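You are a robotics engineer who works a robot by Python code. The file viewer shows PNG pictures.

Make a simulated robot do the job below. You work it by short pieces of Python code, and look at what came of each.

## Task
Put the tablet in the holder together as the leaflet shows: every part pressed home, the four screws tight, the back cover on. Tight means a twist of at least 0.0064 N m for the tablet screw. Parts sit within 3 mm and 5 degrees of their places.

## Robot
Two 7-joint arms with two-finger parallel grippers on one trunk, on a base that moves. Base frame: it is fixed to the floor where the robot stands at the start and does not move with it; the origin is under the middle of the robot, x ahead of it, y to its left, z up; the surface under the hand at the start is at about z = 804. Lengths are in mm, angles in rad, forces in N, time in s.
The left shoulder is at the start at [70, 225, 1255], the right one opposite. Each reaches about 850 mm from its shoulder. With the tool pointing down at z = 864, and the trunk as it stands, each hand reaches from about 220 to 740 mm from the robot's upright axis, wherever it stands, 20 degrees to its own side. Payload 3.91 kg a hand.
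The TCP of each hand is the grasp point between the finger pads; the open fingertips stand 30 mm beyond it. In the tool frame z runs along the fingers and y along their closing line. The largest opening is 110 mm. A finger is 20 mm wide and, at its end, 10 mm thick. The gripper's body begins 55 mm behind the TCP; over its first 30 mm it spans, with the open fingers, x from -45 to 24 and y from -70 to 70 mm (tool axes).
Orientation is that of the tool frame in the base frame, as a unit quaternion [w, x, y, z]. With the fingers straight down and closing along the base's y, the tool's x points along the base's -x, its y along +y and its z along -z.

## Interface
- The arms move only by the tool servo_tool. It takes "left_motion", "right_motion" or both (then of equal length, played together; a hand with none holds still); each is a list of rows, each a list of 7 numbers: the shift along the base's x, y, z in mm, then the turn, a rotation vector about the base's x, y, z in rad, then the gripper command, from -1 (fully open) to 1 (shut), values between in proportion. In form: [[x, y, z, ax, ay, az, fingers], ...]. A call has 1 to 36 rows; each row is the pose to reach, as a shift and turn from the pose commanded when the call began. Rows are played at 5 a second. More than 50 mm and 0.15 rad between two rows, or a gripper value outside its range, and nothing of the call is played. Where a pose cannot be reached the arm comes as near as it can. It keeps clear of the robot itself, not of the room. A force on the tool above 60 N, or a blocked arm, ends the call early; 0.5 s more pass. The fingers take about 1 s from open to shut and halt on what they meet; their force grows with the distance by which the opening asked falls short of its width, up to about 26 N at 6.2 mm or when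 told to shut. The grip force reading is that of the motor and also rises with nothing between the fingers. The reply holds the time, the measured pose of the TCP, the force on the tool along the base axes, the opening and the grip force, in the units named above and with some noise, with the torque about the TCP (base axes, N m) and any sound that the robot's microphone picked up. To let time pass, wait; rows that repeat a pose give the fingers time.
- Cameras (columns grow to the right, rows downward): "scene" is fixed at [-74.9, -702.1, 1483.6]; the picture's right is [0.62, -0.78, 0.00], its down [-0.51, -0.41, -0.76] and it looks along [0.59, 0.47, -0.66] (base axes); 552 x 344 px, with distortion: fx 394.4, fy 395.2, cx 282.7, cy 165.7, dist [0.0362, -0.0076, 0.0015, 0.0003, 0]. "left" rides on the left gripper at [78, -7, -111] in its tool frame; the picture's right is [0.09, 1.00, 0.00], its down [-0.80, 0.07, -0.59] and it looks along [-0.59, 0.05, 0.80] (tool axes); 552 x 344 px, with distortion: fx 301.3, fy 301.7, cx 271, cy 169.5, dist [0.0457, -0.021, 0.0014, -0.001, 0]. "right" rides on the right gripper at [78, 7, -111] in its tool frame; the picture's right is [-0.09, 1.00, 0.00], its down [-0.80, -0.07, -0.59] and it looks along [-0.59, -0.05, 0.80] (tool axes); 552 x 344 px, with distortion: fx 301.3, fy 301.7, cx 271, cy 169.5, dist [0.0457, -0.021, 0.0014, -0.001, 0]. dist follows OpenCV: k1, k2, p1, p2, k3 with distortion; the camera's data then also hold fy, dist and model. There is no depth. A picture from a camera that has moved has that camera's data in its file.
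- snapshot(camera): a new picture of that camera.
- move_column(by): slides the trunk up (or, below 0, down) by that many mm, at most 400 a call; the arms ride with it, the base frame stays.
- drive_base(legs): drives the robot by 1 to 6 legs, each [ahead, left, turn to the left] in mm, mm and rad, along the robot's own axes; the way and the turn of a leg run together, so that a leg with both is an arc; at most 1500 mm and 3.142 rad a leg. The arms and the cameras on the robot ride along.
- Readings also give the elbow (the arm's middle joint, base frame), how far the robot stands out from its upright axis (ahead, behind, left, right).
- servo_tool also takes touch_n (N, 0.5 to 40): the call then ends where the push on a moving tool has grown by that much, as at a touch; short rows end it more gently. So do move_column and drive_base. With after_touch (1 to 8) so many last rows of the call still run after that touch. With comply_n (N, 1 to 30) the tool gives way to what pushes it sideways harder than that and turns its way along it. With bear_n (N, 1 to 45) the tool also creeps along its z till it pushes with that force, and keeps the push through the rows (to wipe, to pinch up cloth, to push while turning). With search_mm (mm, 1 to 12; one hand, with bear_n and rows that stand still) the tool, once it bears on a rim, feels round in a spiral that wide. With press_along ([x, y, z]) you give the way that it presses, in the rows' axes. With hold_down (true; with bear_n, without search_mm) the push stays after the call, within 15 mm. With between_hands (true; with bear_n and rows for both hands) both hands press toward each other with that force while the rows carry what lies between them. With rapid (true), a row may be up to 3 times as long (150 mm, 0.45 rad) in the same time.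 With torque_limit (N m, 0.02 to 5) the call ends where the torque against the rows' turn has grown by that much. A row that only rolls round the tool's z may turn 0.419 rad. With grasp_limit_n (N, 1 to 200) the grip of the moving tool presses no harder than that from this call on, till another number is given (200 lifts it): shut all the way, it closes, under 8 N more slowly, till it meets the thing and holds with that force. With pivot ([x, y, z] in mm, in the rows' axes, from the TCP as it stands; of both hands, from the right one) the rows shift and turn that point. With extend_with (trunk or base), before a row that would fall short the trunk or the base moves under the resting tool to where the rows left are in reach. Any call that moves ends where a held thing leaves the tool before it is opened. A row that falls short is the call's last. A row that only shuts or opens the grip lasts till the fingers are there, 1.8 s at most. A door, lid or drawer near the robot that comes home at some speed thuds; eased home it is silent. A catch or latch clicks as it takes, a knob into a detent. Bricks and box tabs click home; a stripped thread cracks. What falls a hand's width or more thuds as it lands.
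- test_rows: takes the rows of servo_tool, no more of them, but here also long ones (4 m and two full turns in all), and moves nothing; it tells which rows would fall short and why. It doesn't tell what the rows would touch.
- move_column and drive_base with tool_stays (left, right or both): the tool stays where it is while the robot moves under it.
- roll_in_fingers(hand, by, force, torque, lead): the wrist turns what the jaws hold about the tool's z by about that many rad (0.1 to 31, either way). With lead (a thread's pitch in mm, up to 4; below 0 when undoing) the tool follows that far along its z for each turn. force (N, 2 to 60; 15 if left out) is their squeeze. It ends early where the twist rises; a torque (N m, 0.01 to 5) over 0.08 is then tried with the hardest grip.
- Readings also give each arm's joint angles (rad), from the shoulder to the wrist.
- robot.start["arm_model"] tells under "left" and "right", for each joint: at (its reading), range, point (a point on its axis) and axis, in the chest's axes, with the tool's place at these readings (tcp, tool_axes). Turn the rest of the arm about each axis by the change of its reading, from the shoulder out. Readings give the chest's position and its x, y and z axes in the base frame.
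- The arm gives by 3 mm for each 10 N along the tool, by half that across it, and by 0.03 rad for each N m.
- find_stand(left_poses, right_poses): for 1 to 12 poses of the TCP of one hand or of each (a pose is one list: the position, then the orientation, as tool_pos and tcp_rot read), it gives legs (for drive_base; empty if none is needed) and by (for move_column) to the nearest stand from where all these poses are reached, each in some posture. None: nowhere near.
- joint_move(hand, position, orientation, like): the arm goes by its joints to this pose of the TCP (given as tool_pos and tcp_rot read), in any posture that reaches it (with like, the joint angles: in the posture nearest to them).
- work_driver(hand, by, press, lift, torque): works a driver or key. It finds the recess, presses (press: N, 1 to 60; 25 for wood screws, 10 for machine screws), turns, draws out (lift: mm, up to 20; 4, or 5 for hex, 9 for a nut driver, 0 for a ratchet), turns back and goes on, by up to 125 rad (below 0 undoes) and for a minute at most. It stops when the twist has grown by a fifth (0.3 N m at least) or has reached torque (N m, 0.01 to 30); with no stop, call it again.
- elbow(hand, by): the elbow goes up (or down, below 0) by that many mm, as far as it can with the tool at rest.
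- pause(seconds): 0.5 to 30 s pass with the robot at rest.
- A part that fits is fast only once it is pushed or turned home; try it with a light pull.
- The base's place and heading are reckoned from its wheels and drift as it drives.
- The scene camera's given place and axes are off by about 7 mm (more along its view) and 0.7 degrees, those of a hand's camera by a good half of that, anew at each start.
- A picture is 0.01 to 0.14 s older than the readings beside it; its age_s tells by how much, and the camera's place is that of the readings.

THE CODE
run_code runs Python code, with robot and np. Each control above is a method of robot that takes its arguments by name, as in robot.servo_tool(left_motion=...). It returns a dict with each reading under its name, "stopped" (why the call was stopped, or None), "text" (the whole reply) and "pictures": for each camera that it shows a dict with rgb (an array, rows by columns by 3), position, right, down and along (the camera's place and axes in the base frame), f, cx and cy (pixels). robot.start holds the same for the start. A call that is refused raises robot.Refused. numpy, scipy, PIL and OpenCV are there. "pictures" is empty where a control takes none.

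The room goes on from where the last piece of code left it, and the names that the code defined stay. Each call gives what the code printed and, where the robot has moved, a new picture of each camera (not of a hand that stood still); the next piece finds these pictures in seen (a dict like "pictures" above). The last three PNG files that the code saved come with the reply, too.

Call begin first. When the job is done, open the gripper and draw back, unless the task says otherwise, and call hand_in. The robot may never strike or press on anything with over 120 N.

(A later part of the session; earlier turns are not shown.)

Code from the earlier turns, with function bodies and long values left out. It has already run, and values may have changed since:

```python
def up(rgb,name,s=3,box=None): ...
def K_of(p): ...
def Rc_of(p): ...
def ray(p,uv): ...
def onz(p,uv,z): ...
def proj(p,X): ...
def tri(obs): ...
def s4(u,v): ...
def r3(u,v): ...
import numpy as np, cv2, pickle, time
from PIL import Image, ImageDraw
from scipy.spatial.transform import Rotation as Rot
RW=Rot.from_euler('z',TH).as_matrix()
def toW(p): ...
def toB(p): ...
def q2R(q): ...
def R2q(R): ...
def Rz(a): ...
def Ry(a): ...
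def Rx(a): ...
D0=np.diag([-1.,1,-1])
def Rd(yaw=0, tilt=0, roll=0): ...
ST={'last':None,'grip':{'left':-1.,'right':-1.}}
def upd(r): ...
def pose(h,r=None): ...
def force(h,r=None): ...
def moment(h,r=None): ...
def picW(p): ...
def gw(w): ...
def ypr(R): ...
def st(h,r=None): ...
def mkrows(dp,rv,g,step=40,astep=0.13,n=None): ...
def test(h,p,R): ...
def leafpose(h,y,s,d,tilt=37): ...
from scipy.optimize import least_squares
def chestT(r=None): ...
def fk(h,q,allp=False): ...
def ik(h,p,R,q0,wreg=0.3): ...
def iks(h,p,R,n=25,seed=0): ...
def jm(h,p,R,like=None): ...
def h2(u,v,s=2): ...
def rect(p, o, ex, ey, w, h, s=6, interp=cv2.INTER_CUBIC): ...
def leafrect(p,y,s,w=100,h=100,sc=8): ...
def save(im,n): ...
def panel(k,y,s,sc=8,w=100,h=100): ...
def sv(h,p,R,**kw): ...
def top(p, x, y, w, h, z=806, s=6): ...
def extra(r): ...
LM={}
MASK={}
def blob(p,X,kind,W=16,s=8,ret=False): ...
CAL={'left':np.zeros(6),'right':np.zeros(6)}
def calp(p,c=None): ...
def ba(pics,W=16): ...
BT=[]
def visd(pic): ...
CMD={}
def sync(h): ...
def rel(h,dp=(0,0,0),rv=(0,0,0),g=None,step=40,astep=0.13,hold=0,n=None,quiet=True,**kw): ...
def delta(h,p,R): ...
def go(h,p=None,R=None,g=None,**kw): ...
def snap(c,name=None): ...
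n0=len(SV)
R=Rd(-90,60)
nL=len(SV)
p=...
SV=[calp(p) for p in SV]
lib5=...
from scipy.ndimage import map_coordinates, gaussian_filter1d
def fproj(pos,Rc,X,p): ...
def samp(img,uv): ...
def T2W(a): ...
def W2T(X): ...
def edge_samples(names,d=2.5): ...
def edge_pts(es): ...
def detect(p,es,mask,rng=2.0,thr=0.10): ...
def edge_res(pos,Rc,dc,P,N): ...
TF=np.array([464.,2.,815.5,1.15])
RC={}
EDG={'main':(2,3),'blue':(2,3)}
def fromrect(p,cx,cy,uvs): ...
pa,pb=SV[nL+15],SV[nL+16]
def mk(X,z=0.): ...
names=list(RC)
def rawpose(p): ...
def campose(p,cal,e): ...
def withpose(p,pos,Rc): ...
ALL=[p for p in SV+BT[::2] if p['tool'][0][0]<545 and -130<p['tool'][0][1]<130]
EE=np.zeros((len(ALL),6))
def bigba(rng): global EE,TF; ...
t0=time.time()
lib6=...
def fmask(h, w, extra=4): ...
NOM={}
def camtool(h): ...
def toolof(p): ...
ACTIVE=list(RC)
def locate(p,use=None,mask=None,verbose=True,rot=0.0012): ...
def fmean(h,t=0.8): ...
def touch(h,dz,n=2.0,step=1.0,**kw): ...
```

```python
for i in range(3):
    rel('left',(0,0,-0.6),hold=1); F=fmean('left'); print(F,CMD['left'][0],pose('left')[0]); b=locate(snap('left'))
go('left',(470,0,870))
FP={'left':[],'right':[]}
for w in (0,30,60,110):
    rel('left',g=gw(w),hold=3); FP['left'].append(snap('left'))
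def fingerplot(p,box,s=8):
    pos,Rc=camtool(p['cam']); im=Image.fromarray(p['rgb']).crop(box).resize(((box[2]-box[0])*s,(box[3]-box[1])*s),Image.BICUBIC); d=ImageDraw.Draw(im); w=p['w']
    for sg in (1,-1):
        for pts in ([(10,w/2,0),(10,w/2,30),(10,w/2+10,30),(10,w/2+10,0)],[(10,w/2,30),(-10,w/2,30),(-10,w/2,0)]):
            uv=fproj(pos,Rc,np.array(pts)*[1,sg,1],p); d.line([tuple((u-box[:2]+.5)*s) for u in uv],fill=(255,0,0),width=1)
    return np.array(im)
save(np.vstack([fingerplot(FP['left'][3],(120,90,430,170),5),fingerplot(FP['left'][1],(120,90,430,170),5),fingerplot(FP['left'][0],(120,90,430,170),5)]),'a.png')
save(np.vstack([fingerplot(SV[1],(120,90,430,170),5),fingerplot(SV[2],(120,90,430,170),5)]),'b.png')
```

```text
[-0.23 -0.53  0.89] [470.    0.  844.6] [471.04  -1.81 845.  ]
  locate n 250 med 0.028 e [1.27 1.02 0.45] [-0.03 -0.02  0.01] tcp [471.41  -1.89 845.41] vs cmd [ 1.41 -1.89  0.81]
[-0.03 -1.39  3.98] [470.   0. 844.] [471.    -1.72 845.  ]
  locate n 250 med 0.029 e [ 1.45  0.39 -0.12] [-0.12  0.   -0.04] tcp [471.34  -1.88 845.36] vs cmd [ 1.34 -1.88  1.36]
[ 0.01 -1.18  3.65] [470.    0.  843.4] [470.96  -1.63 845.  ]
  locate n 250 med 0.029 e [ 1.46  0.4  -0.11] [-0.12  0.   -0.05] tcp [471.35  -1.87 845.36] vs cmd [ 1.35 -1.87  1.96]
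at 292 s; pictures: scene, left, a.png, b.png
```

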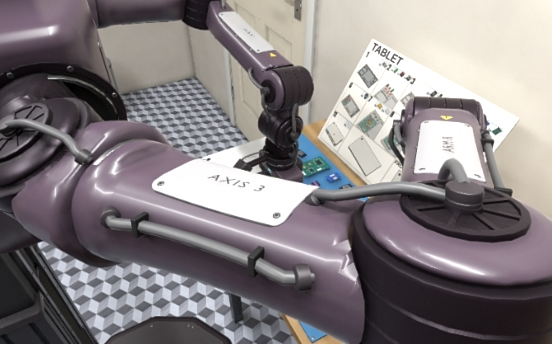

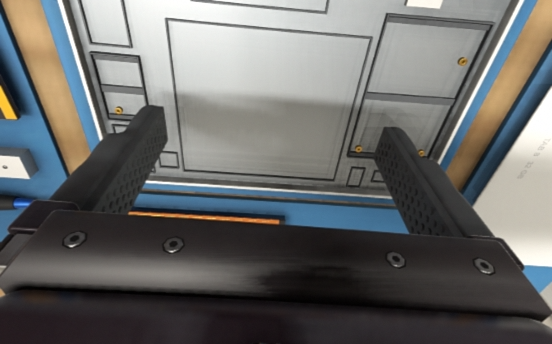

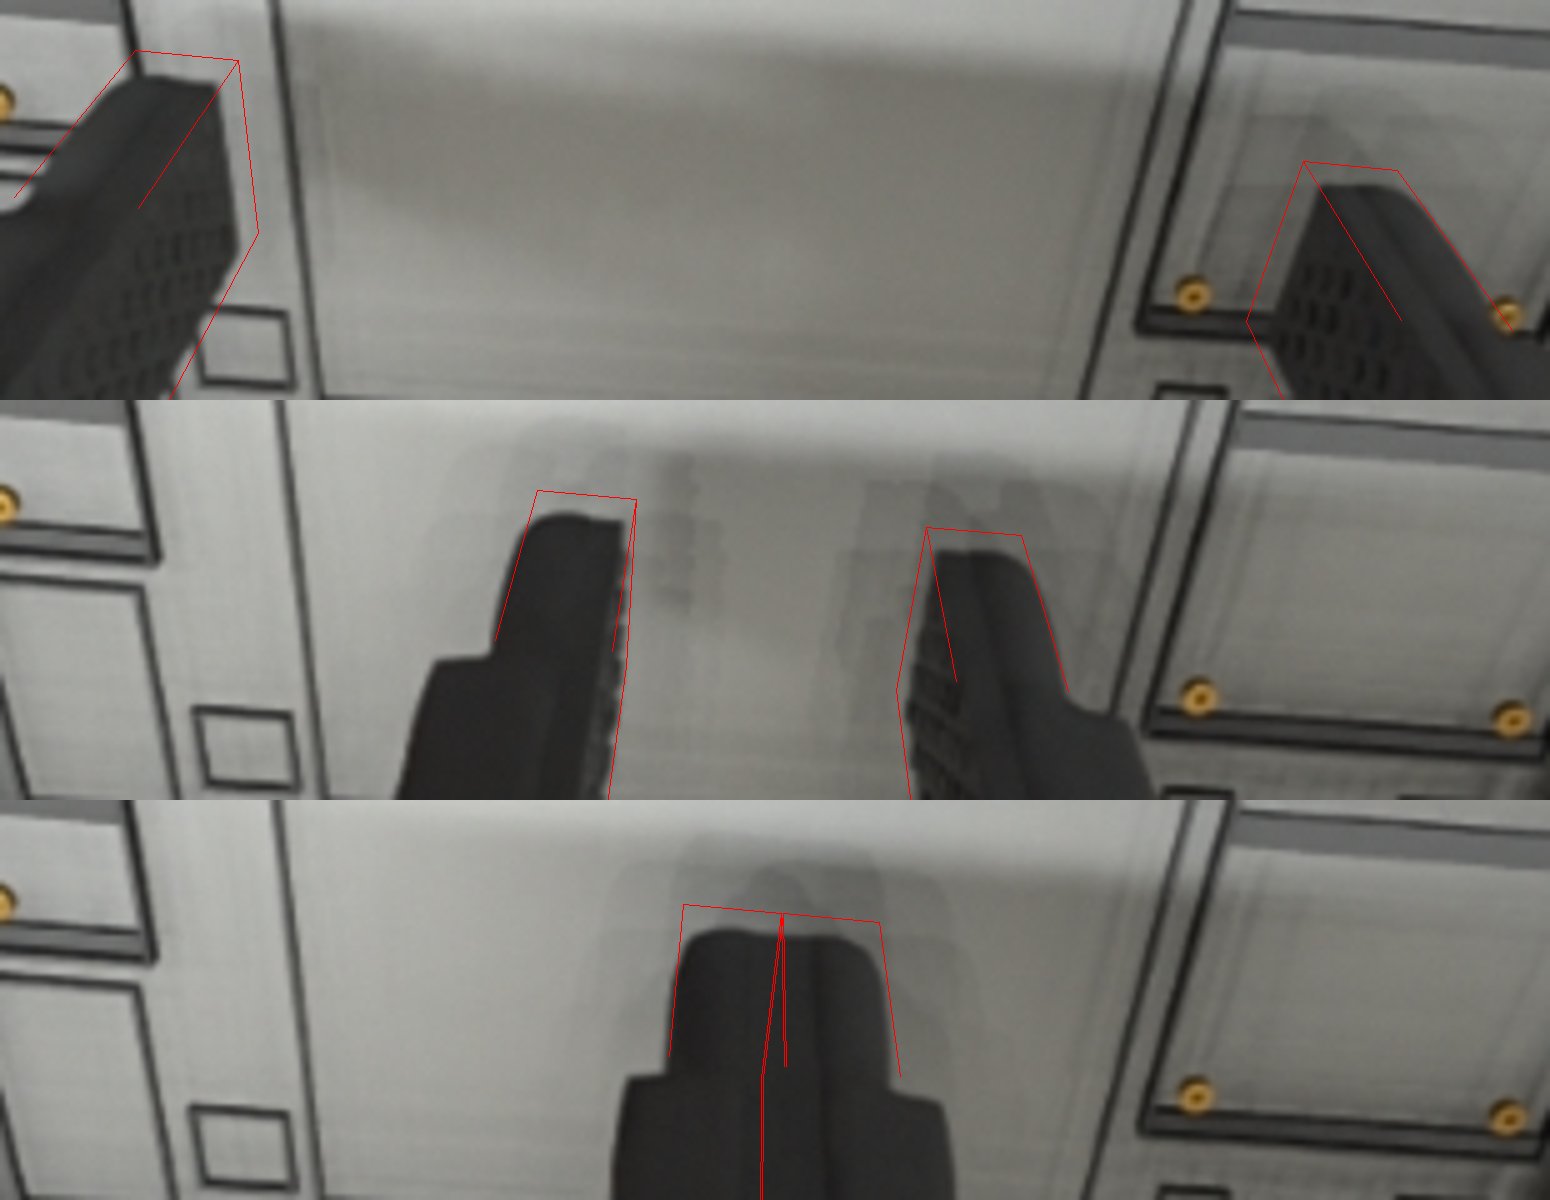

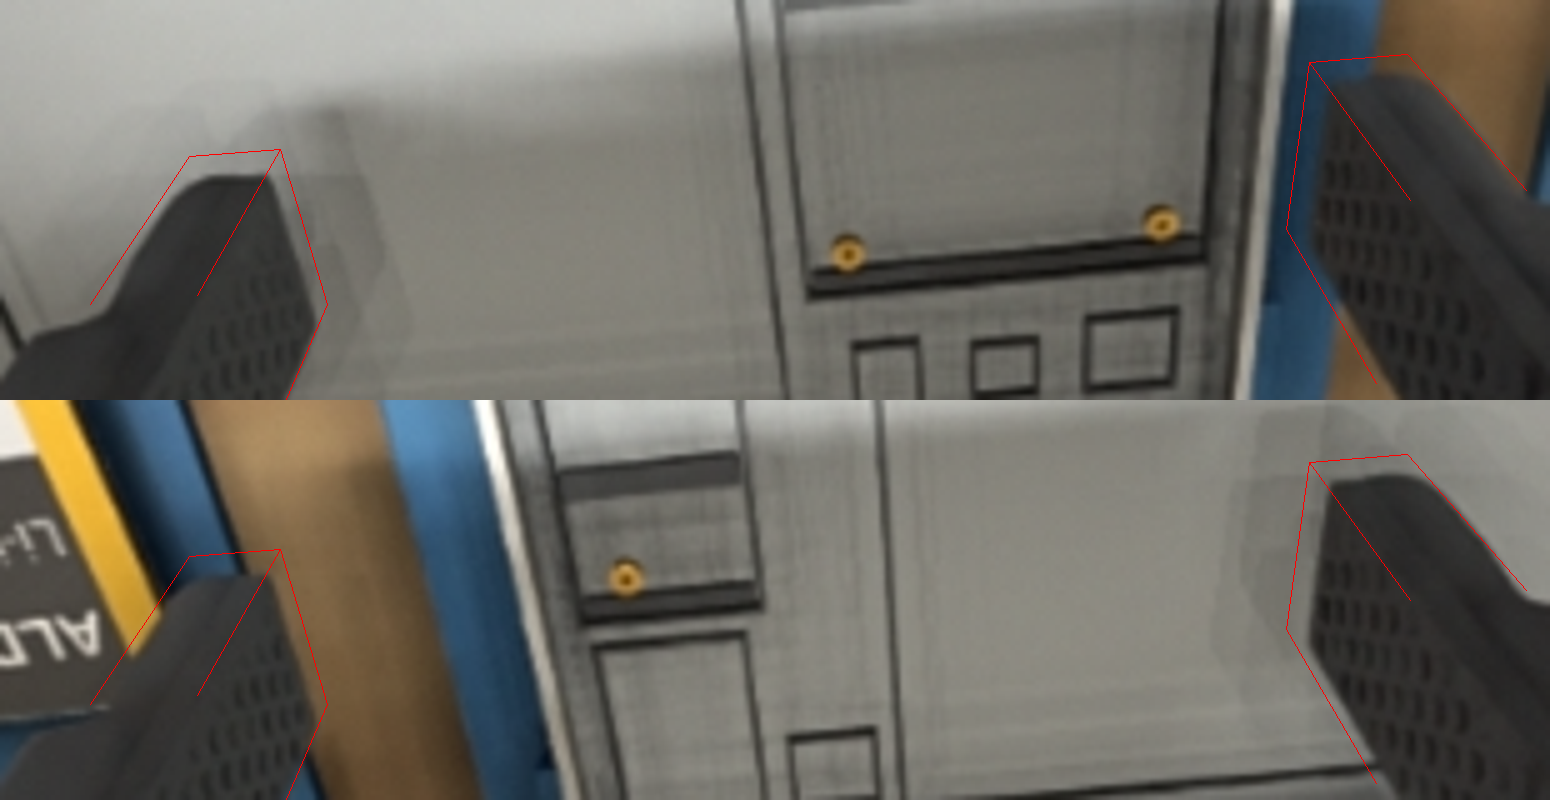

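```python
def z5(u,v): return np.array([120+u/5-.5,90+v/5-.5])
FO={'left':[((1,-1,110),z5(217,84)),((-1,-1,110),z5(237,250)),((1,1,110),z5(1322,186)),((-1,1,110),z5(1268,335)),((1,-1,FP['left'][1]['w']),z5(625,121)),((1,1,FP['left'][1]['w']),z5(936,150)),((-1,1,FP['left'][1]['w']),z5(906,308))],
'right':[((1,-1,110.2),z5(271,176)),((-1,-1,110.2),z5(317,325)),((1,1,110.2),z5(1330,83)),((-1,1,110.2),z5(1311,245))]}
for h in FO:
    pos,Rc=camtool(h)
    def f(x): return np.concatenate([fproj(x[:3],Rc,np.array([sx*x[3],sy*(w/2+x[4]),30]),SV[0])-uv for (sx,sy,w),uv in FO[h]]+[[(x[4]-0.4)/ (1 if h=='left' else .02)]])
    s=least_squares(f,np.r_[pos,10,0]); print(h,pos,s.x,s.fun.round(2))
print([p['w'] for p in FP['left']])
# reading errors against yaw and place
for p,e in zip(ALL,EE): print(p['cam'],p['tool'][0].round(0),ypr(p['tool'][1]).round(0),e[:3].round(1),(p['tool'][0]+e[:3]-p['cmd'][0]).round(1) if 'cmd' in p else '')
```

```text
left [  77.93   -8.91 -112.03] [  77.88   -8.89 -107.86    9.42    0.7 ] [-0.07 -0.33  0.04 -0.42  0.13  0.04 -0.25  0.62  0.16  0.17 -0.05  0.19  0.02 -0.25  0.3 ]
right [  79.54    2.98 -119.41] [  79.42    2.47 -114.46    9.47    0.4 ] [-0.12 -0.44  0.07 -0.35  0.46  0.51 -0.43  0.24 -0.  ]
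[0.2, 30.0, 59.9, 109.4]
right [468.  -8. 900.] [ 0. -0.  0.] [0.8 0.7 0.4] 
right [470.  48. 868.] [ 0. -0. -0.] [-1.  -0.9  0.2] 
right [472. -69. 871.] [ 0. -0.  0.] [-0.4  0.4 -0.6] 
right [470. -41. 891.] [45. -0. -0.] [-0.2 -1.4 -0.4] 
right [468.  51. 869.] [90.  0.  0.] [-0.4  0.3  0.3] 
right [470. -70. 871.] [90.  0.  0.] [ 0.9 -0.  -0.2] 
right [471.  -1. 890.] [135.  -0.   0.] [-0.2  0.9  0.4] 
right [470.  49. 871.] [-180.    0.    0.] [-1.1  0.1 -0.4] 
right [470. -69. 871.] [180.   0.  -0.] [-0.2  0.2 -0.8] 
right [468. -22. 889.] [-135.   -0.    0.] [ 0.1 -1.2  0.7] 
right [471.  31. 871.] [-90.   0.  -0.] [-0.2 -0.2 -1. ] 
right [470. -71. 869.] [-90.  -0.  -0.] [0. 0. 1.] 
right [ 500. -101.  899.] [ -0. -15.  -0.] [-0.5  1.5 -1.3] 
left [470.  10. 901.] [ 0. -0.  0.] [ 1.   0.5 -0.2] [0.6 1.  0.6]
left [469.  59. 870.] [ 0. -0.  0.] [ 0.8 -0.2  0.7] [ 0.1 -1.2  0.5]
left [471. -49. 870.] [ 0. -0.  0.] [0.  0.6 0.4] [1.2 1.9 0.6]
left [471.  39. 889.] [-45.  -0.  -0.] [ 0.4 -0.5 -0.4] [ 1.1 -1.6 -1.5]
left [470.  59. 869.] [-90.  -0.  -0.] [ 0.5 -0.2 -0.3] [ 0.5 -0.8 -1.6]
left [471. -60. 870.] [-90.  -0.  -0.] [ 0.6 -1.3 -0.9] [ 1.4 -1.6 -0.9]
left [469.  -0. 891.] [-135.   -0.   -0.] [ 0.7  0.7 -0.6] [-0.   0.3  0. ]
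left [470.  59. 869.] [180.  -0.  -0.] [-0.  -0.5  0.6] [ 0.1 -1.2 -0.3]
left [470. -60. 869.] [-180.   -0.   -0.] [1.  1.1 1.1] [ 1.3  1.1 -0.2]
left [471.  19. 890.] [135.  -0.   0.] [ 1.3  0.2 -0.5] [ 1.9 -0.4 -0.5]
left [471.  60. 868.] [90. -0.  0.] [0.2 0.7 0.9] [ 1.6  0.8 -1. ]
left [470. -50. 867.] [90.  0.  0.] [ 1.2  0.9 -0.2] [ 1.1  0.7 -3. ]
left [471.  60. 880.] [180. -15.   0.] [-0.1  0.3 -0.1] [ 0.6  0.6 -0.3]
left [471. -40. 878.] [180. -15.   0.] [ 0.1 -0.8  0.7] [ 1.2 -1.1 -1.1]
left [473.  -1. 879.] [-90. -15.  -0.] [-0.   2.5 -1. ] [ 3.   1.3 -1.7]
left [481.  68. 874.] [ -0. -18.   0.] [-0.3 -0.2  0.9] [ 0.5 -1.9 -0.1]
left [481. -50. 875.] [  0. -18.   0.] [-0.7 -0.1 -0.3] [ 0.7 -0.2 -0.6]
right [470.  11. 885.] [ 0.  0. -0.] [-0.5 -1.7  0.1] 
right [471.   8. 885.] [-0.  0. -0.] [-0.8 -0.4 -0. ] 
right [467.  10. 887.] [-0.  0. -0.] [-0.2 -0.2  0.8] 
right [470.  12. 885.] [0. 0. 0.] [0.2 0.2 0.4] 
right [471.  10. 886.] [-0. -0. -0.] [0.2 0.1 0. ] 
right [471.   8. 885.] [0. 0. 0.] [-1.   0.6  0.8] 
right [470.  11. 885.] [ 0. -0.  0.] [-0.2  0.4  0.1] 
right [470.  10. 885.] [-0.  0.  0.] [-0.6  0.2  0.6] 
right [470.  10. 887.] [-0. -0. -0.] [ 0.6  0.2 -1. ]
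at 292 s; pictures: none, as the robot has not moved
```

```python
for h,t in (('left',(77.9,-8.9,-107.9)),('right',(79.45,2.6,-114.7))):
    CAL[h][:3]=NOM[h][1].T@(np.array(t)-NOM[h][0]); print(camtool(h)[0])
TF[2]=815.77
SV=[calp(p) for p in SV]
def dump():
    pickle.dump(dict(CAL=CAL,NOM=NOM,TF=TF,RC=RC,CMD=CMD,LM=LM),open('state.pkl','wb'))
dump(); pickle.dump(SV,open('sv.pkl','wb'))
def campos(h,c,R): return np.array(c,float)-R@camtool(h)[0]
go('left',(540,40,900),Rd(0,30),g=-1)
R=Rd(0,45); SD=[]
for y in (60,0,-70):
    p=campos('left',(480,y,872),R); go('left',p,R,hold=2,step=20); st('left'); SD.append(snap('left'))
for p,n in zip(SD,'abc'): up(p['rgb'][::-1,::-1],n+'.png',4,(80,140,470,344))
```

```text
[  77.9   -8.9 -107.9]
[  79.45    2.6  -114.7 ]
left t 294.8 p [612.5  66.8 849.9] ypr [ 0. 45.  0.] F [-0.2 -0.9 -0.1] M [-0.03  0.01  0.03] w 109.4 gf 0.1 q [ 1.34  0.48 -2.    1.71 -0.59 -0.98  2.48] stop: None
left t 296.1 p [612.7   7.7 850.1] ypr [ 0.  44.9  0. ] F [ 1.1 -0.2  0.1] M [-0.01 -0.01  0.03] w 109.4 gf 0.0 q [ 1.25  0.32 -1.87  1.59 -0.72 -1.03  2.52] stop: None
left t 297.5 p [610.  -62.6 850.3] ypr [ 0.  44.9  0. ] F [-0.5  0.8  0.6] M [-0.01 -0.01  0.  ] w 109.4 gf 0.2 q [ 1.19  0.11 -1.79  1.4  -0.82 -1.06  2.55] stop: None
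at 297 s; pictures: scene, left, a.png, b.png, c.png
```

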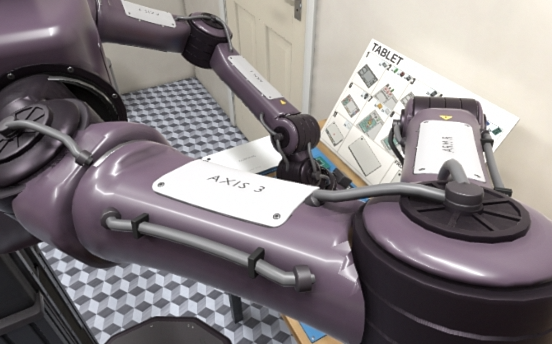

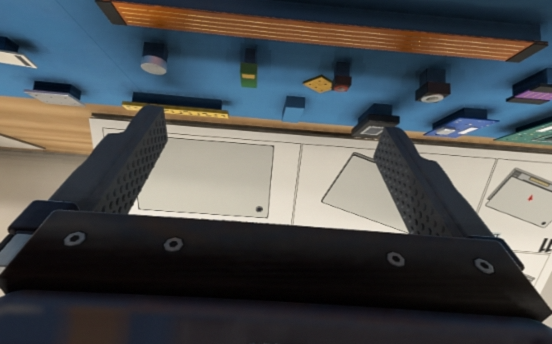

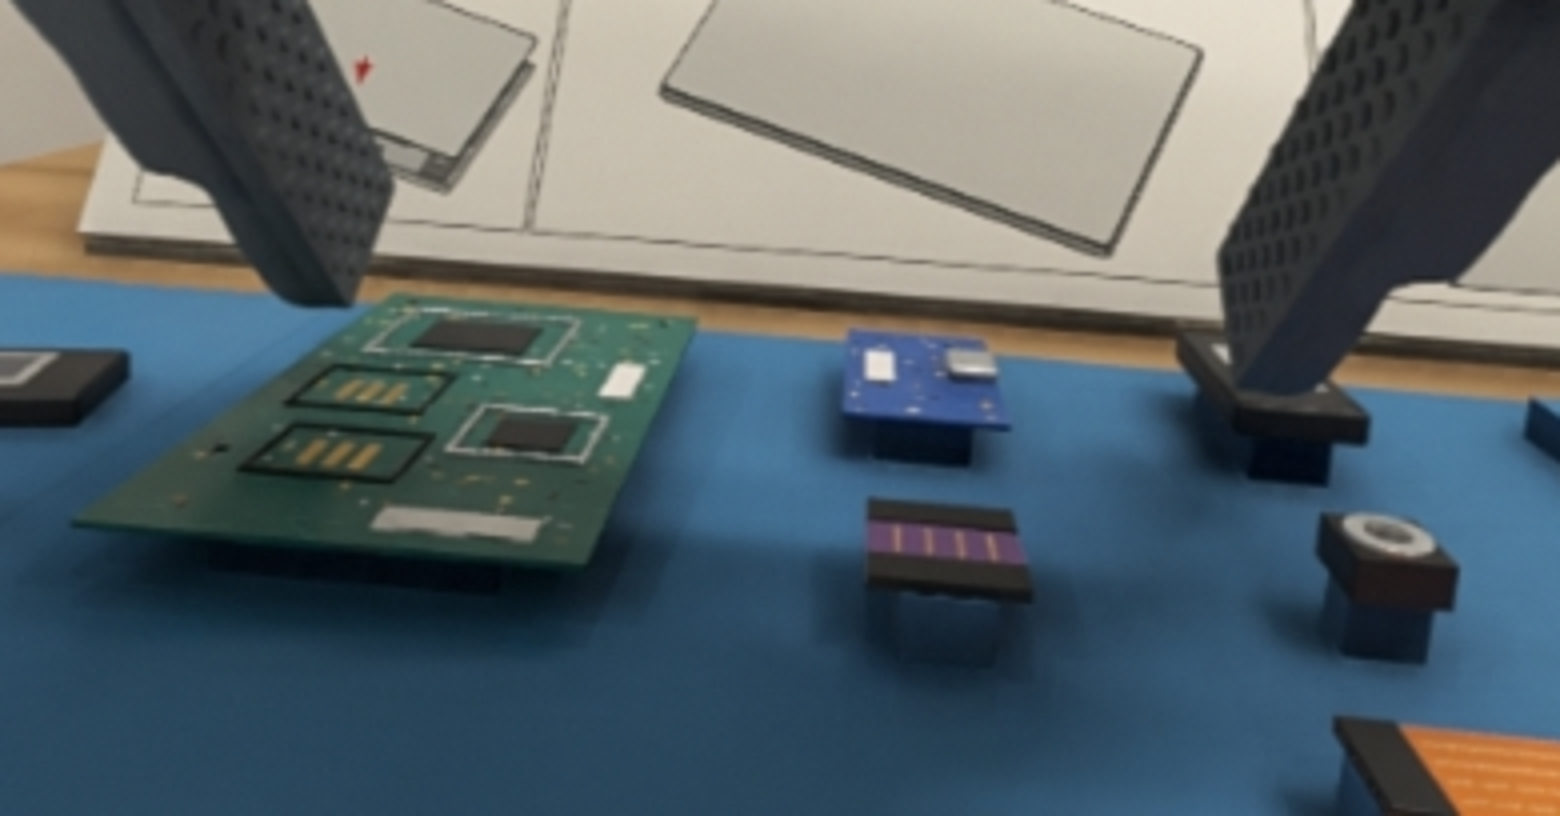

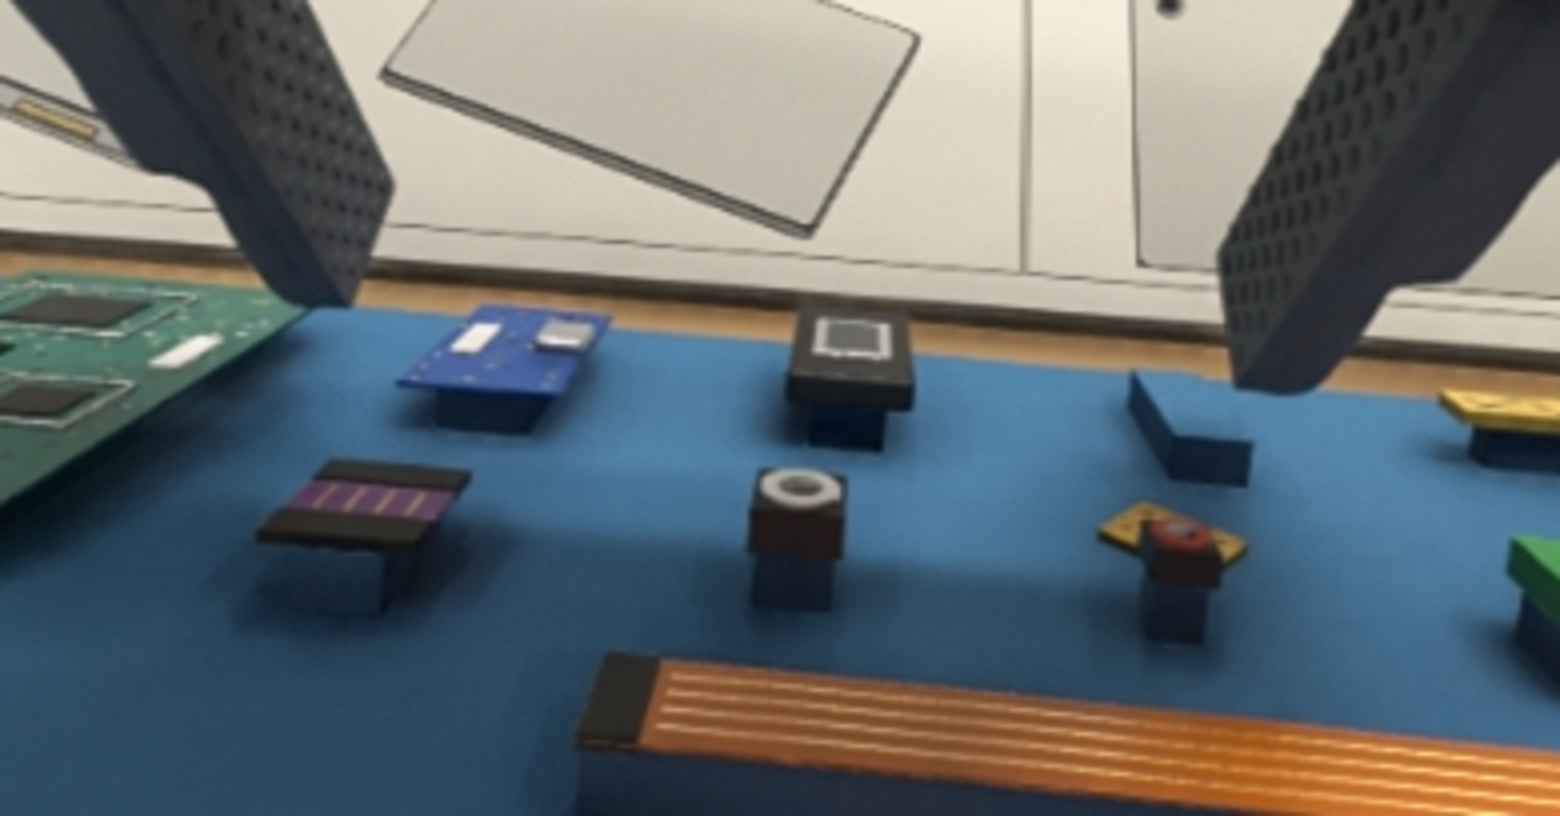

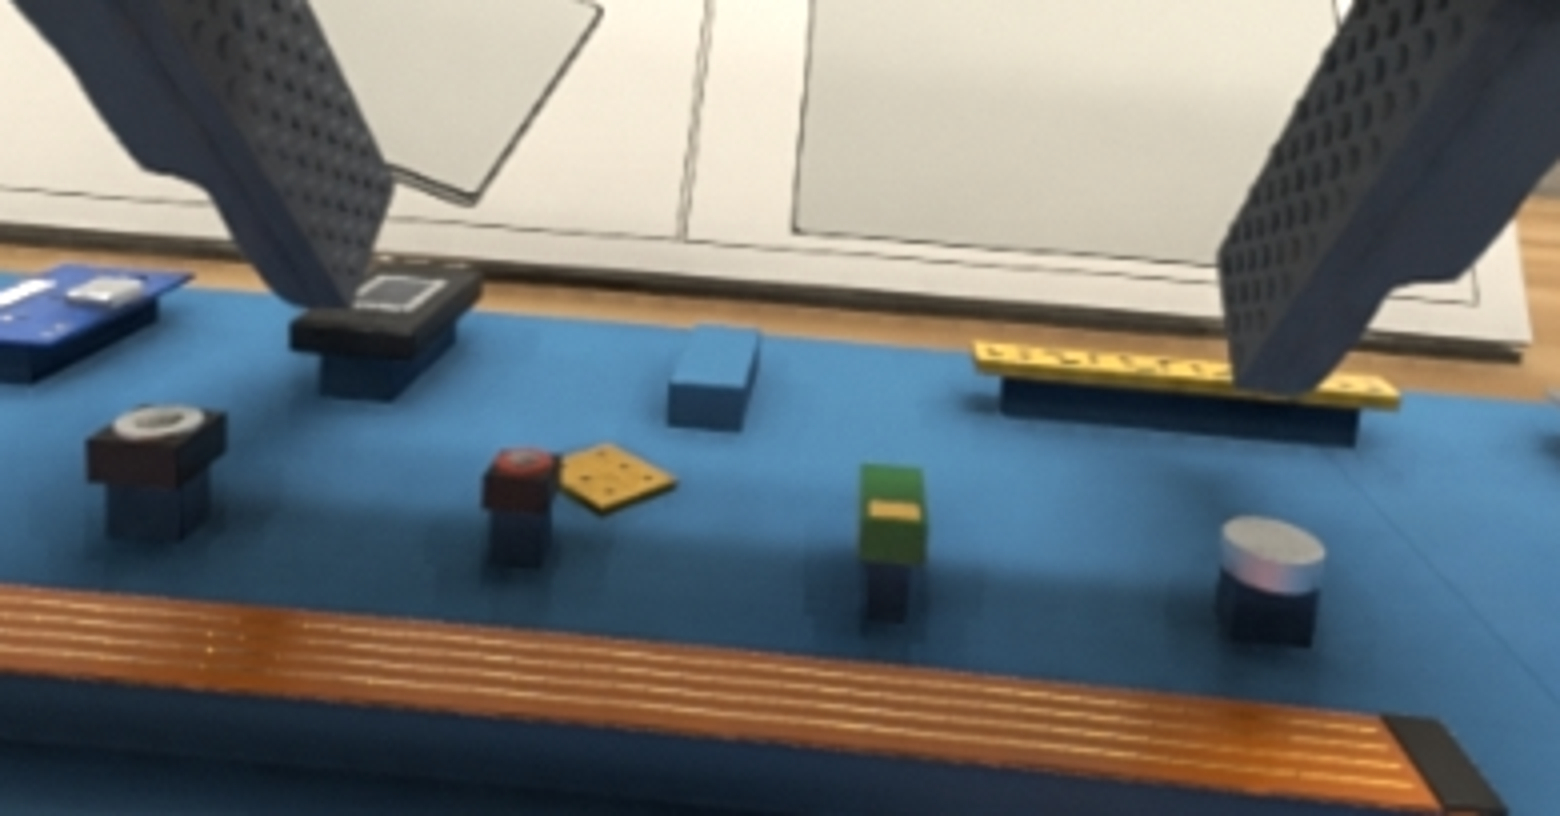

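```python
rel('left',(0,0,40)); go('left',(600,-60,900),Rd(0),g=1)
lib7=r'''
def grid(im,x,y,w,h,s,step=5,col=(255,255,0),lab=True):
    I=Image.fromarray(im); d=ImageDraw.Draw(I)
    for yy in np.arange(np.ceil((y-w/2)/step)*step,y+w/2,step):
        u=(y+w/2-yy)*s; d.line([(u,0),(u,8)],fill=col); d.text((u+2,6),'%g'%yy,fill=col)
        for xx in np.arange(np.ceil((x-h/2)/step)*step,x+h/2,step):
            v=(x+h/2-xx)*s; d.line([(u-2,v),(u+2,v)],fill=col); d.line([(u,v-2),(u,v+2)],fill=col)
    for xx in np.arange(np.ceil((x-h/2)/step)*step,x+h/2,step):
        v=(x+h/2-xx)*s; d.line([(0,v),(8,v)],fill=col); d.text((10,v-5),'%g'%xx,fill=col)
    return np.array(I)
def topg(p,x,y,w,h,z,s=12,step=5): return grid(top(p,x,y,w,h,z,s),x,y,w,h,s,step)
def sideg(p,x,y,z,w,h,s=12,step=5): return grid(rect(p,(x,y+w/2,z+h/2),(0,-1,0),(0,0,-1),w,h,s),z,y,w,h,s,step)
def probe(h,x,y,z0,dz,R=None):
    go(h,(x,y,z0+30),R,hold=1); F0=fmean(h,0.6)
    r=rel(h,(0,0,-dz),step=0.7,touch_n=2.5); F=fmean(h,0.6); z=pose(h)[0][2]-30
    print('probe',x,y,'tip z',z.round(2),'F',F-F0,'stopped',bool(r['stopped'])); rel(h,(0,0,12)); return z
'''
exec(lib7)
_st=st
def st(h,r=None):
    r=r or ST['last']; p,R=pose(h,r)
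    print(h,'t',r['t'],'p',p.round(1),'ypr',ypr(R).round(1),'F',force(h,r).round(1),'M',moment(h,r).round(2),'w',r[h+'_grip_width'],'gf',r[h+'_grip_force'],'q5,7',r[h+'_joint angles'][4],r[h+'_joint angles'][6])
go('left',(625,-110,860)); probe('left',625,-112,812,12); go('left',(625,-112,855))
go('left',(655,-55,855)); probe('left',655,-55,818,12)
go('left',(600,-20,900),g=-1)
save(topg(SV[n0+6],610,-35,120,50,816,12),'a.png')
save(topg(SV[n0+12],610,-35,120,50,816,12),'b.png')
```

```text
>> left hand out of reach, approached as far as the arm can: row 2 (row 2: the arm would meet the robot's body; short by 27.0 mm and 0.0 rad)
Traceback (most recent call last):
  File "code31", line 25, in <module>
    go('left',(625,-110,860)); probe('left',625,-112,812,12); go('left',(625,-112,855))
    ~~^^^^^^^^^^^^^^^^^^^^^^^
RuntimeError: out of reach
at 302 s; pictures: scene, left
```

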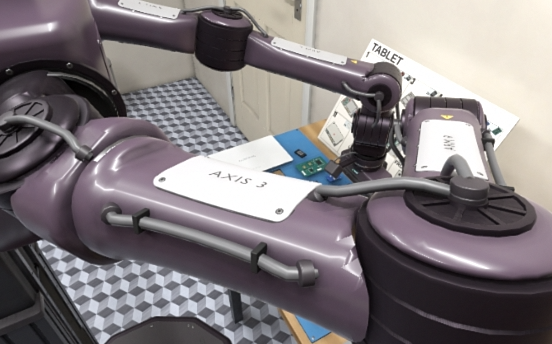

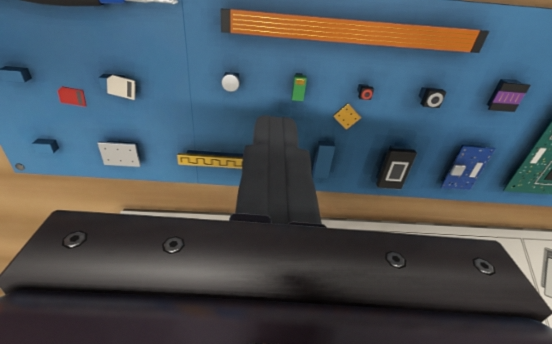

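```python
go('left',(520,150,940),Rd(0),g=-1); go('left',(500,330,980),Rd(-30))
go('right',(470,-20,900),Rd(0),g=1); go('right',(470,-10,858),hold=2); a=locate(snap('right'))
r=rel('right',(0,0,-16),step=0.7,touch_n=2.5); print(fmean('right')); b=locate(snap('right')); rel('right',(0,0,25))
go('right',(625,-115,870)); probe('right',625,-115,812,12); go('right',(625,-115,858))
go('right',(655,-55,858)); probe('right',655,-55,818,12)
go('right',(600,-20,880),g=-1)
save(topg(SV[n0+6],610,-35,120,50,816,12),'a.png')
save(topg(SV[n0+12],610,-35,120,50,816,12),'b.png')
```

```text
locate n 265 med 0.032 e [ 0.64 -0.48  0.51] [-0.03  0.07 -0.02] tcp [471.5  -10.51 858.18] vs cmd [ 1.5  -0.51  0.18]
   >> stopped in row 21 (right hand): the force on the tool changed by as much as was asked; the commanded pose now lies on the row's line, as far along as the tool got
right t 314.2 p [472.6 -10.7 845.4] ypr [ 0.   0.1 -0.1] F [-0.1  0.4  0.1] M [-0.   -0.02 -0.04] w 0.3 gf 18.0 q5,7 -1.264 2.95
[0.09 0.07 0.07]
  locate n 257 med 0.03 e [-1.25 -0.31  2.07] [-0.05 -0.03 -0.06] tcp [471.7  -10.61 846.15] vs cmd [ 1.7  -0.61  0.75]
   >> stopped in row 16 (right hand): the force on the tool changed by as much as was asked; the commanded pose now lies on the row's line, as far along as the tool got
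right t 322.2 p [ 624.7 -115.   834.7] ypr [ 0.   0.1 -0.1] F [1.2 0.6 0.1] M [ 0.02  0.01 -0.01] w 0.3 gf 17.7 q5,7 -1.175 2.41
probe 625 -115 tip z 804.8 F [0.06 0.16 0.44] stopped True
   >> stopped in row 11 (right hand): the force on the tool changed by as much as was asked; the commanded pose now lies on the row's line, as far along as the tool got
right t 329.1 p [656.  -54.5 840.5] ypr [ 0.   0.1 -0.1] F [-0.3  1.1 -0.3] M [-0.04 -0.04  0.  ] w 0.3 gf 18.1 q5,7 -1.216 2.347
probe 655 -55 tip z 810.6 F [ 0.06  0.32 -0.94] stopped True
at 332 s; pictures: scene, right, left, a.png, b.png
```

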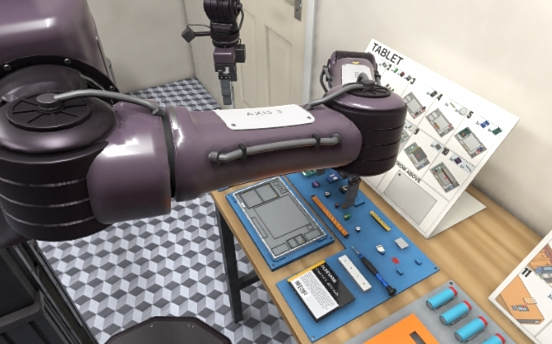

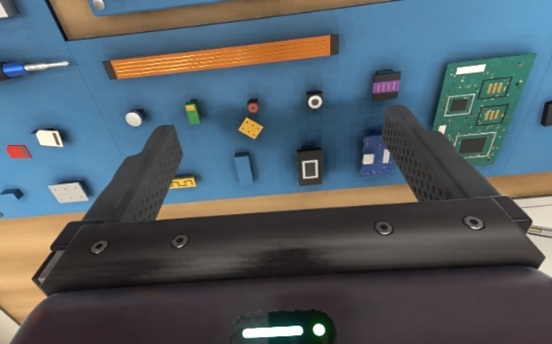

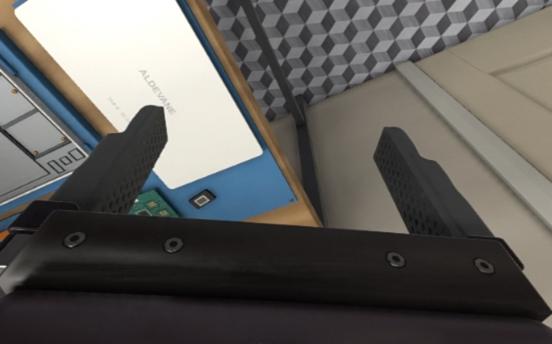

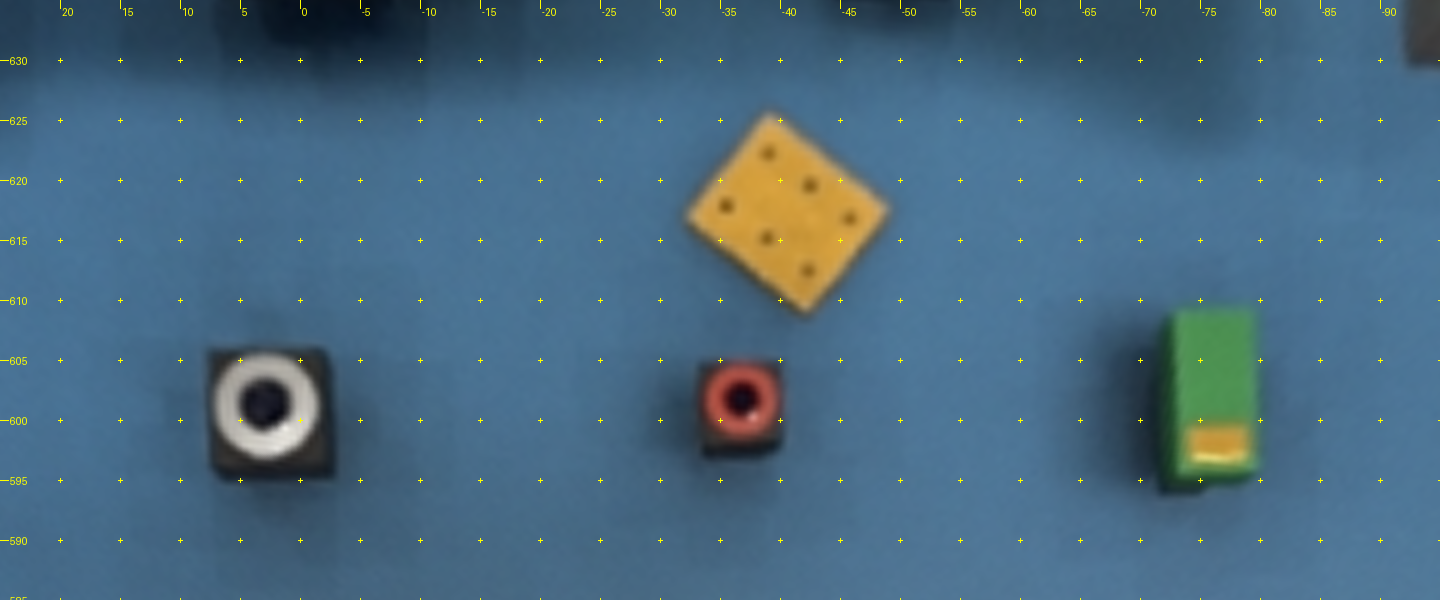

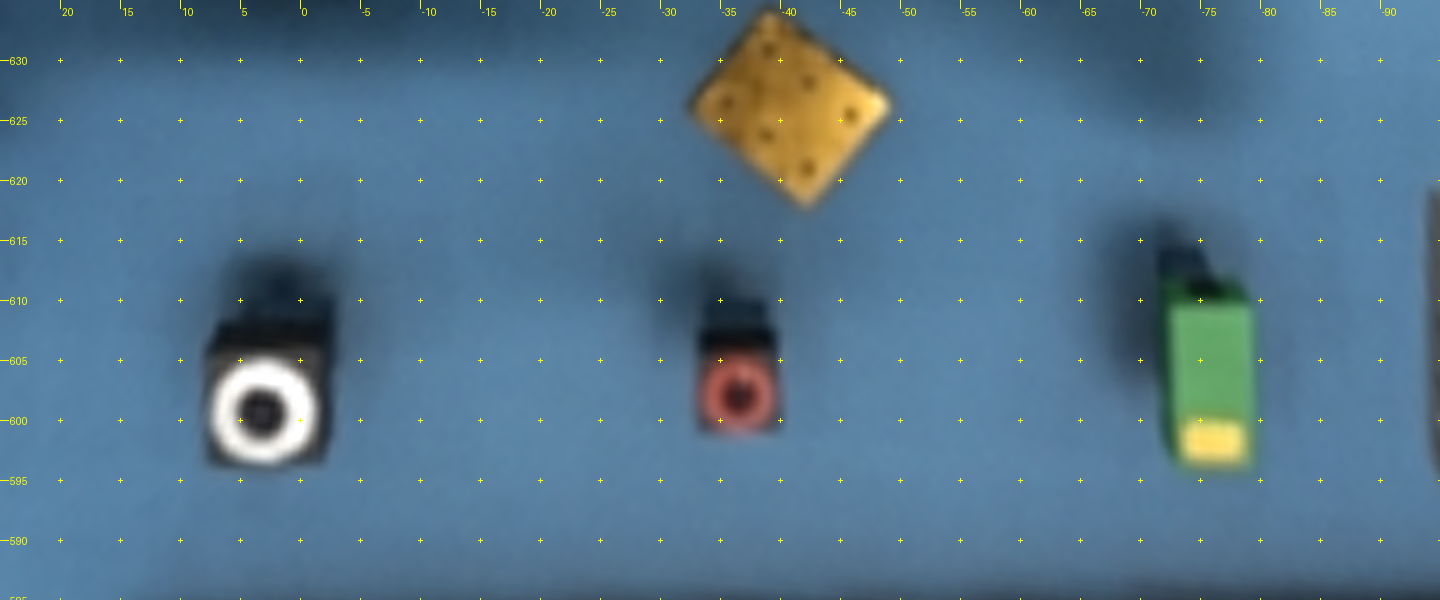

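```python
def br(im,g=0.6): return (255*(im/255.)**g).astype(np.uint8)
row1=[sideg(SD[1],596,2.5,812,20,20,16,2),sideg(SD[2],598.3,-36.6,812,20,20,16,2),sideg(SD[2],595.5,-76,812,20,20,16,2),sideg(SD[2],598.5,-116,812,20,20,16,2),sideg(SD[0],594,46,812,20,20,16,2)]
row2=[sideg(SD[1],639,-5,812,20,20,16,2),sideg(SD[0],637,44,812,20,20,16,2),sideg(SD[0],593,85,812,20,20,16,2),sideg(SD[2],652,-105,812,20,20,16,2),sideg(SD[2],613,-43,808,20,20,16,2)]
save(br(np.vstack([np.hstack(row1),np.hstack(row2)])),'a.png')
```

```text
at 332 s; pictures: a.png
```

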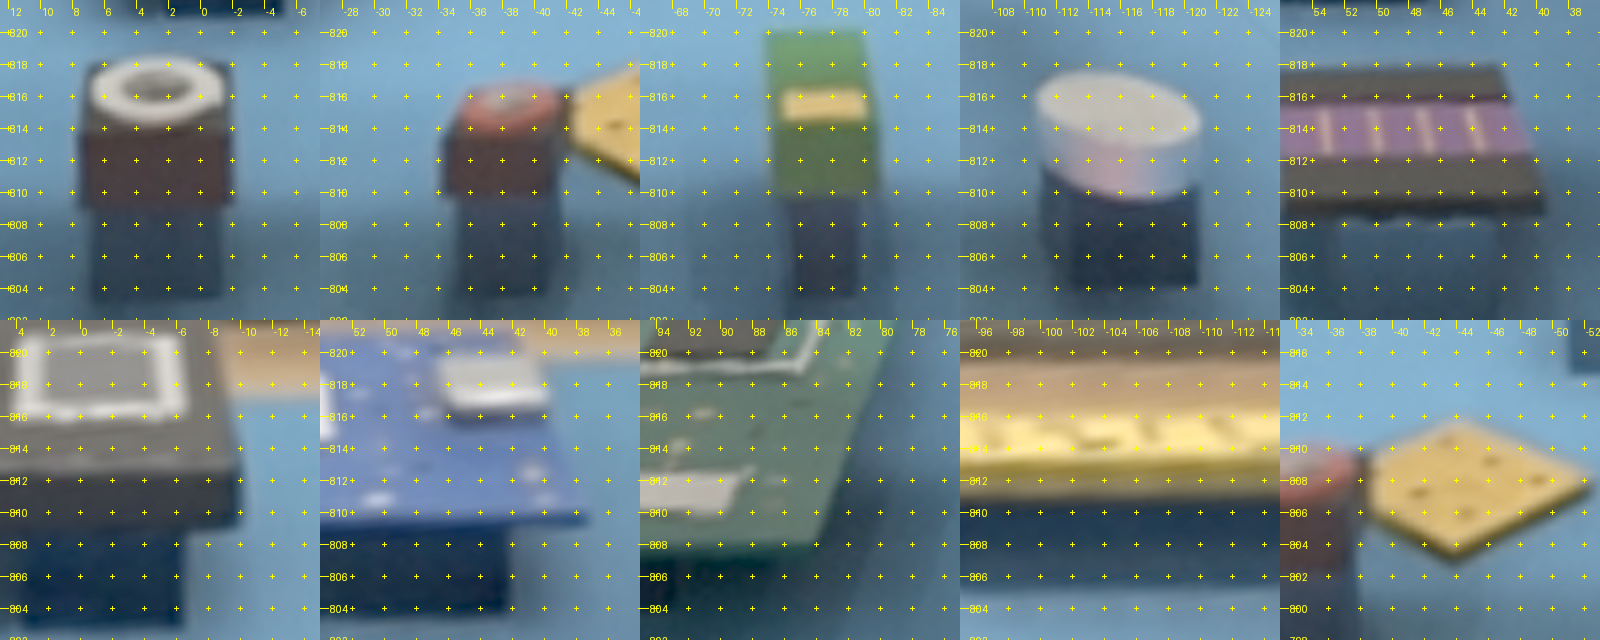

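```python
lib8=r'''
def setrot(h,R,tol=0.17,tries=6):
    # repeat tiny turns until the measured orientation is close to R
    for i in range(tries):
        p=snap(h); Rm=toolof(p)[1]; e=Rot.from_matrix(R@Rm.T).as_rotvec()
        if np.degrees(np.linalg.norm(e))<tol: break
        RB.setdefault(h,[]).append(Rot.from_matrix(Rm@CMD[h][1].T).as_rotvec())
        d=Rot.from_matrix(R@CMD[h][1].T).as_rotvec()*0+0.45*e
        rel(h,(0,0,0),d,hold=1); CMD[h][1]=R.copy()
    else:
        p=snap(h); e=Rot.from_matrix(R@toolof(p)[1].T).as_rotvec()
    print('  rot err',np.degrees(e),'tries',i); return e
RB={}
def tview(p,zt,w=40,h=40,s=16,cx=0,cy=0,step=5,rect_=None,g=0.7):
    # picture rectified on the plane tool z = zt, in tool-fixed axes (up = away from the camera, left = tool +y)
    pos,Rc=camtool(p['cam']); q=dict(p); q['position']=D0@pos; q['right'],q['down'],q['along']=(D0@Rc).T
    im=grid(br(top(q,cx,cy,w,h,-zt,s),g),cx,cy,w,h,s,step)
    if rect_ is not None:
        I=Image.fromarray(im); d=ImageDraw.Draw(I); x0,x1,y0,y1=rect_
        d.rectangle([(cy+w/2-y1)*s,(cx+h/2-x1)*s,(cy+w/2-y0)*s,(cx+h/2-x0)*s],outline=(255,0,255)); im=np.array(I)
    return im
'''
exec(lib8)
Y0=1.1
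go('right',(601.8,-36.6,862),Rd(Y0),g=gw(17),hold=2); setrot('right',Rd(Y0))
go('right',(601.8,-36.6,848),hold=2); st('right'); a=snap('right')
save(tview(a,toolof(a)[0][2]-815.4,rect_=(-3.5,3.5,-3.5,3.5)),'a.png'); print(toolof(a)[0])
```

```text
rot err [-0.1   0.1   0.03] tries 3
right t 335.5 p [602.8 -36.3 847.5] ypr [ 1.2 -0.   0.1] F [0.5 0.8 0.5] M [0.01 0.02 0.02] w 16.9 gf 0.1 q5,7 -1.26 2.513
[601.98 -36.65 847.86]
at 336 s; pictures: scene, right, a.png
```

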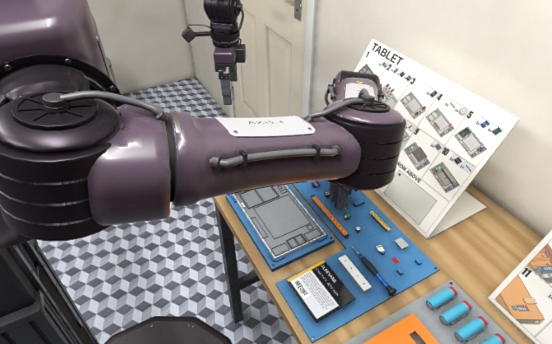

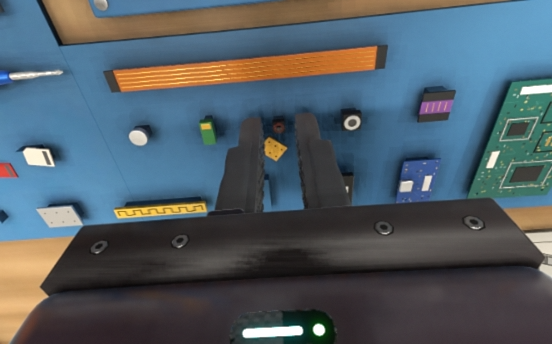

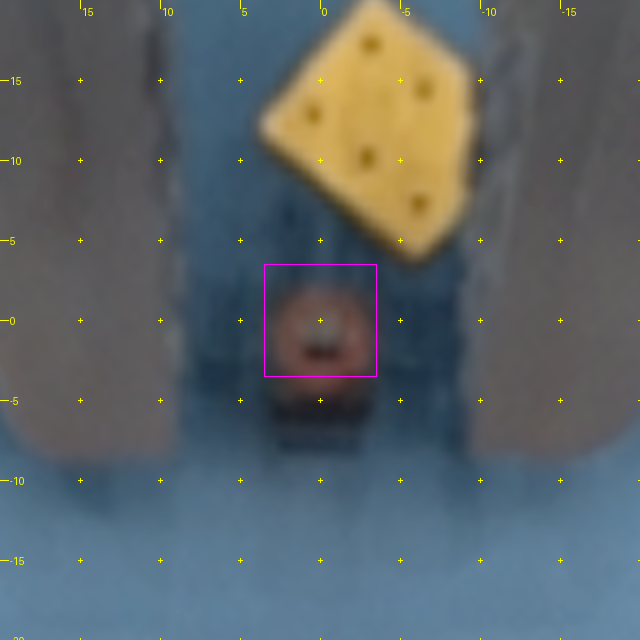

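```python
CMD['right'][0]+=[1.2,0,-0.2]
go('right',(601.8,-36.6,842.9),hold=2,step=2); st('right'); a=snap('right')
r=rel('right',g=1,hold=2,grasp_limit_n=6); st('right'); b=snap('right')
rel('right',(0,0,12),step=4,hold=1); st('right'); c=snap('right')
save(np.hstack([tview(p,28.2,30,30,16,rect_=(-3.5,3.5,-3.5,3.5)) for p in (a,b,c)]),'a.png')
```

```text
right t 336.6 p [602.1 -37.1 844.6] ypr [1.2 0.1 0.1] F [0.5 0.2 0.8] M [0.   0.   0.04] w 16.9 gf 0.0 q5,7 -1.237 2.527
right t 338.4 p [601.3 -37.  843.9] ypr [1.2 0.2 0.3] F [ 0.4  0.2 -1.4] M [ 0.04 -0.03  0.02] w 6.5 gf 6.5 q5,7 -1.236 2.527
right t 339.3 p [601.6 -37.6 856.1] ypr [1.2 0.2 0.3] F [ 0.2 -0.5  0. ] M [0.05 0.   0.02] w 6.6 gf 6.5 q5,7 -1.258 2.536
at 339 s; pictures: scene, right, a.png
```

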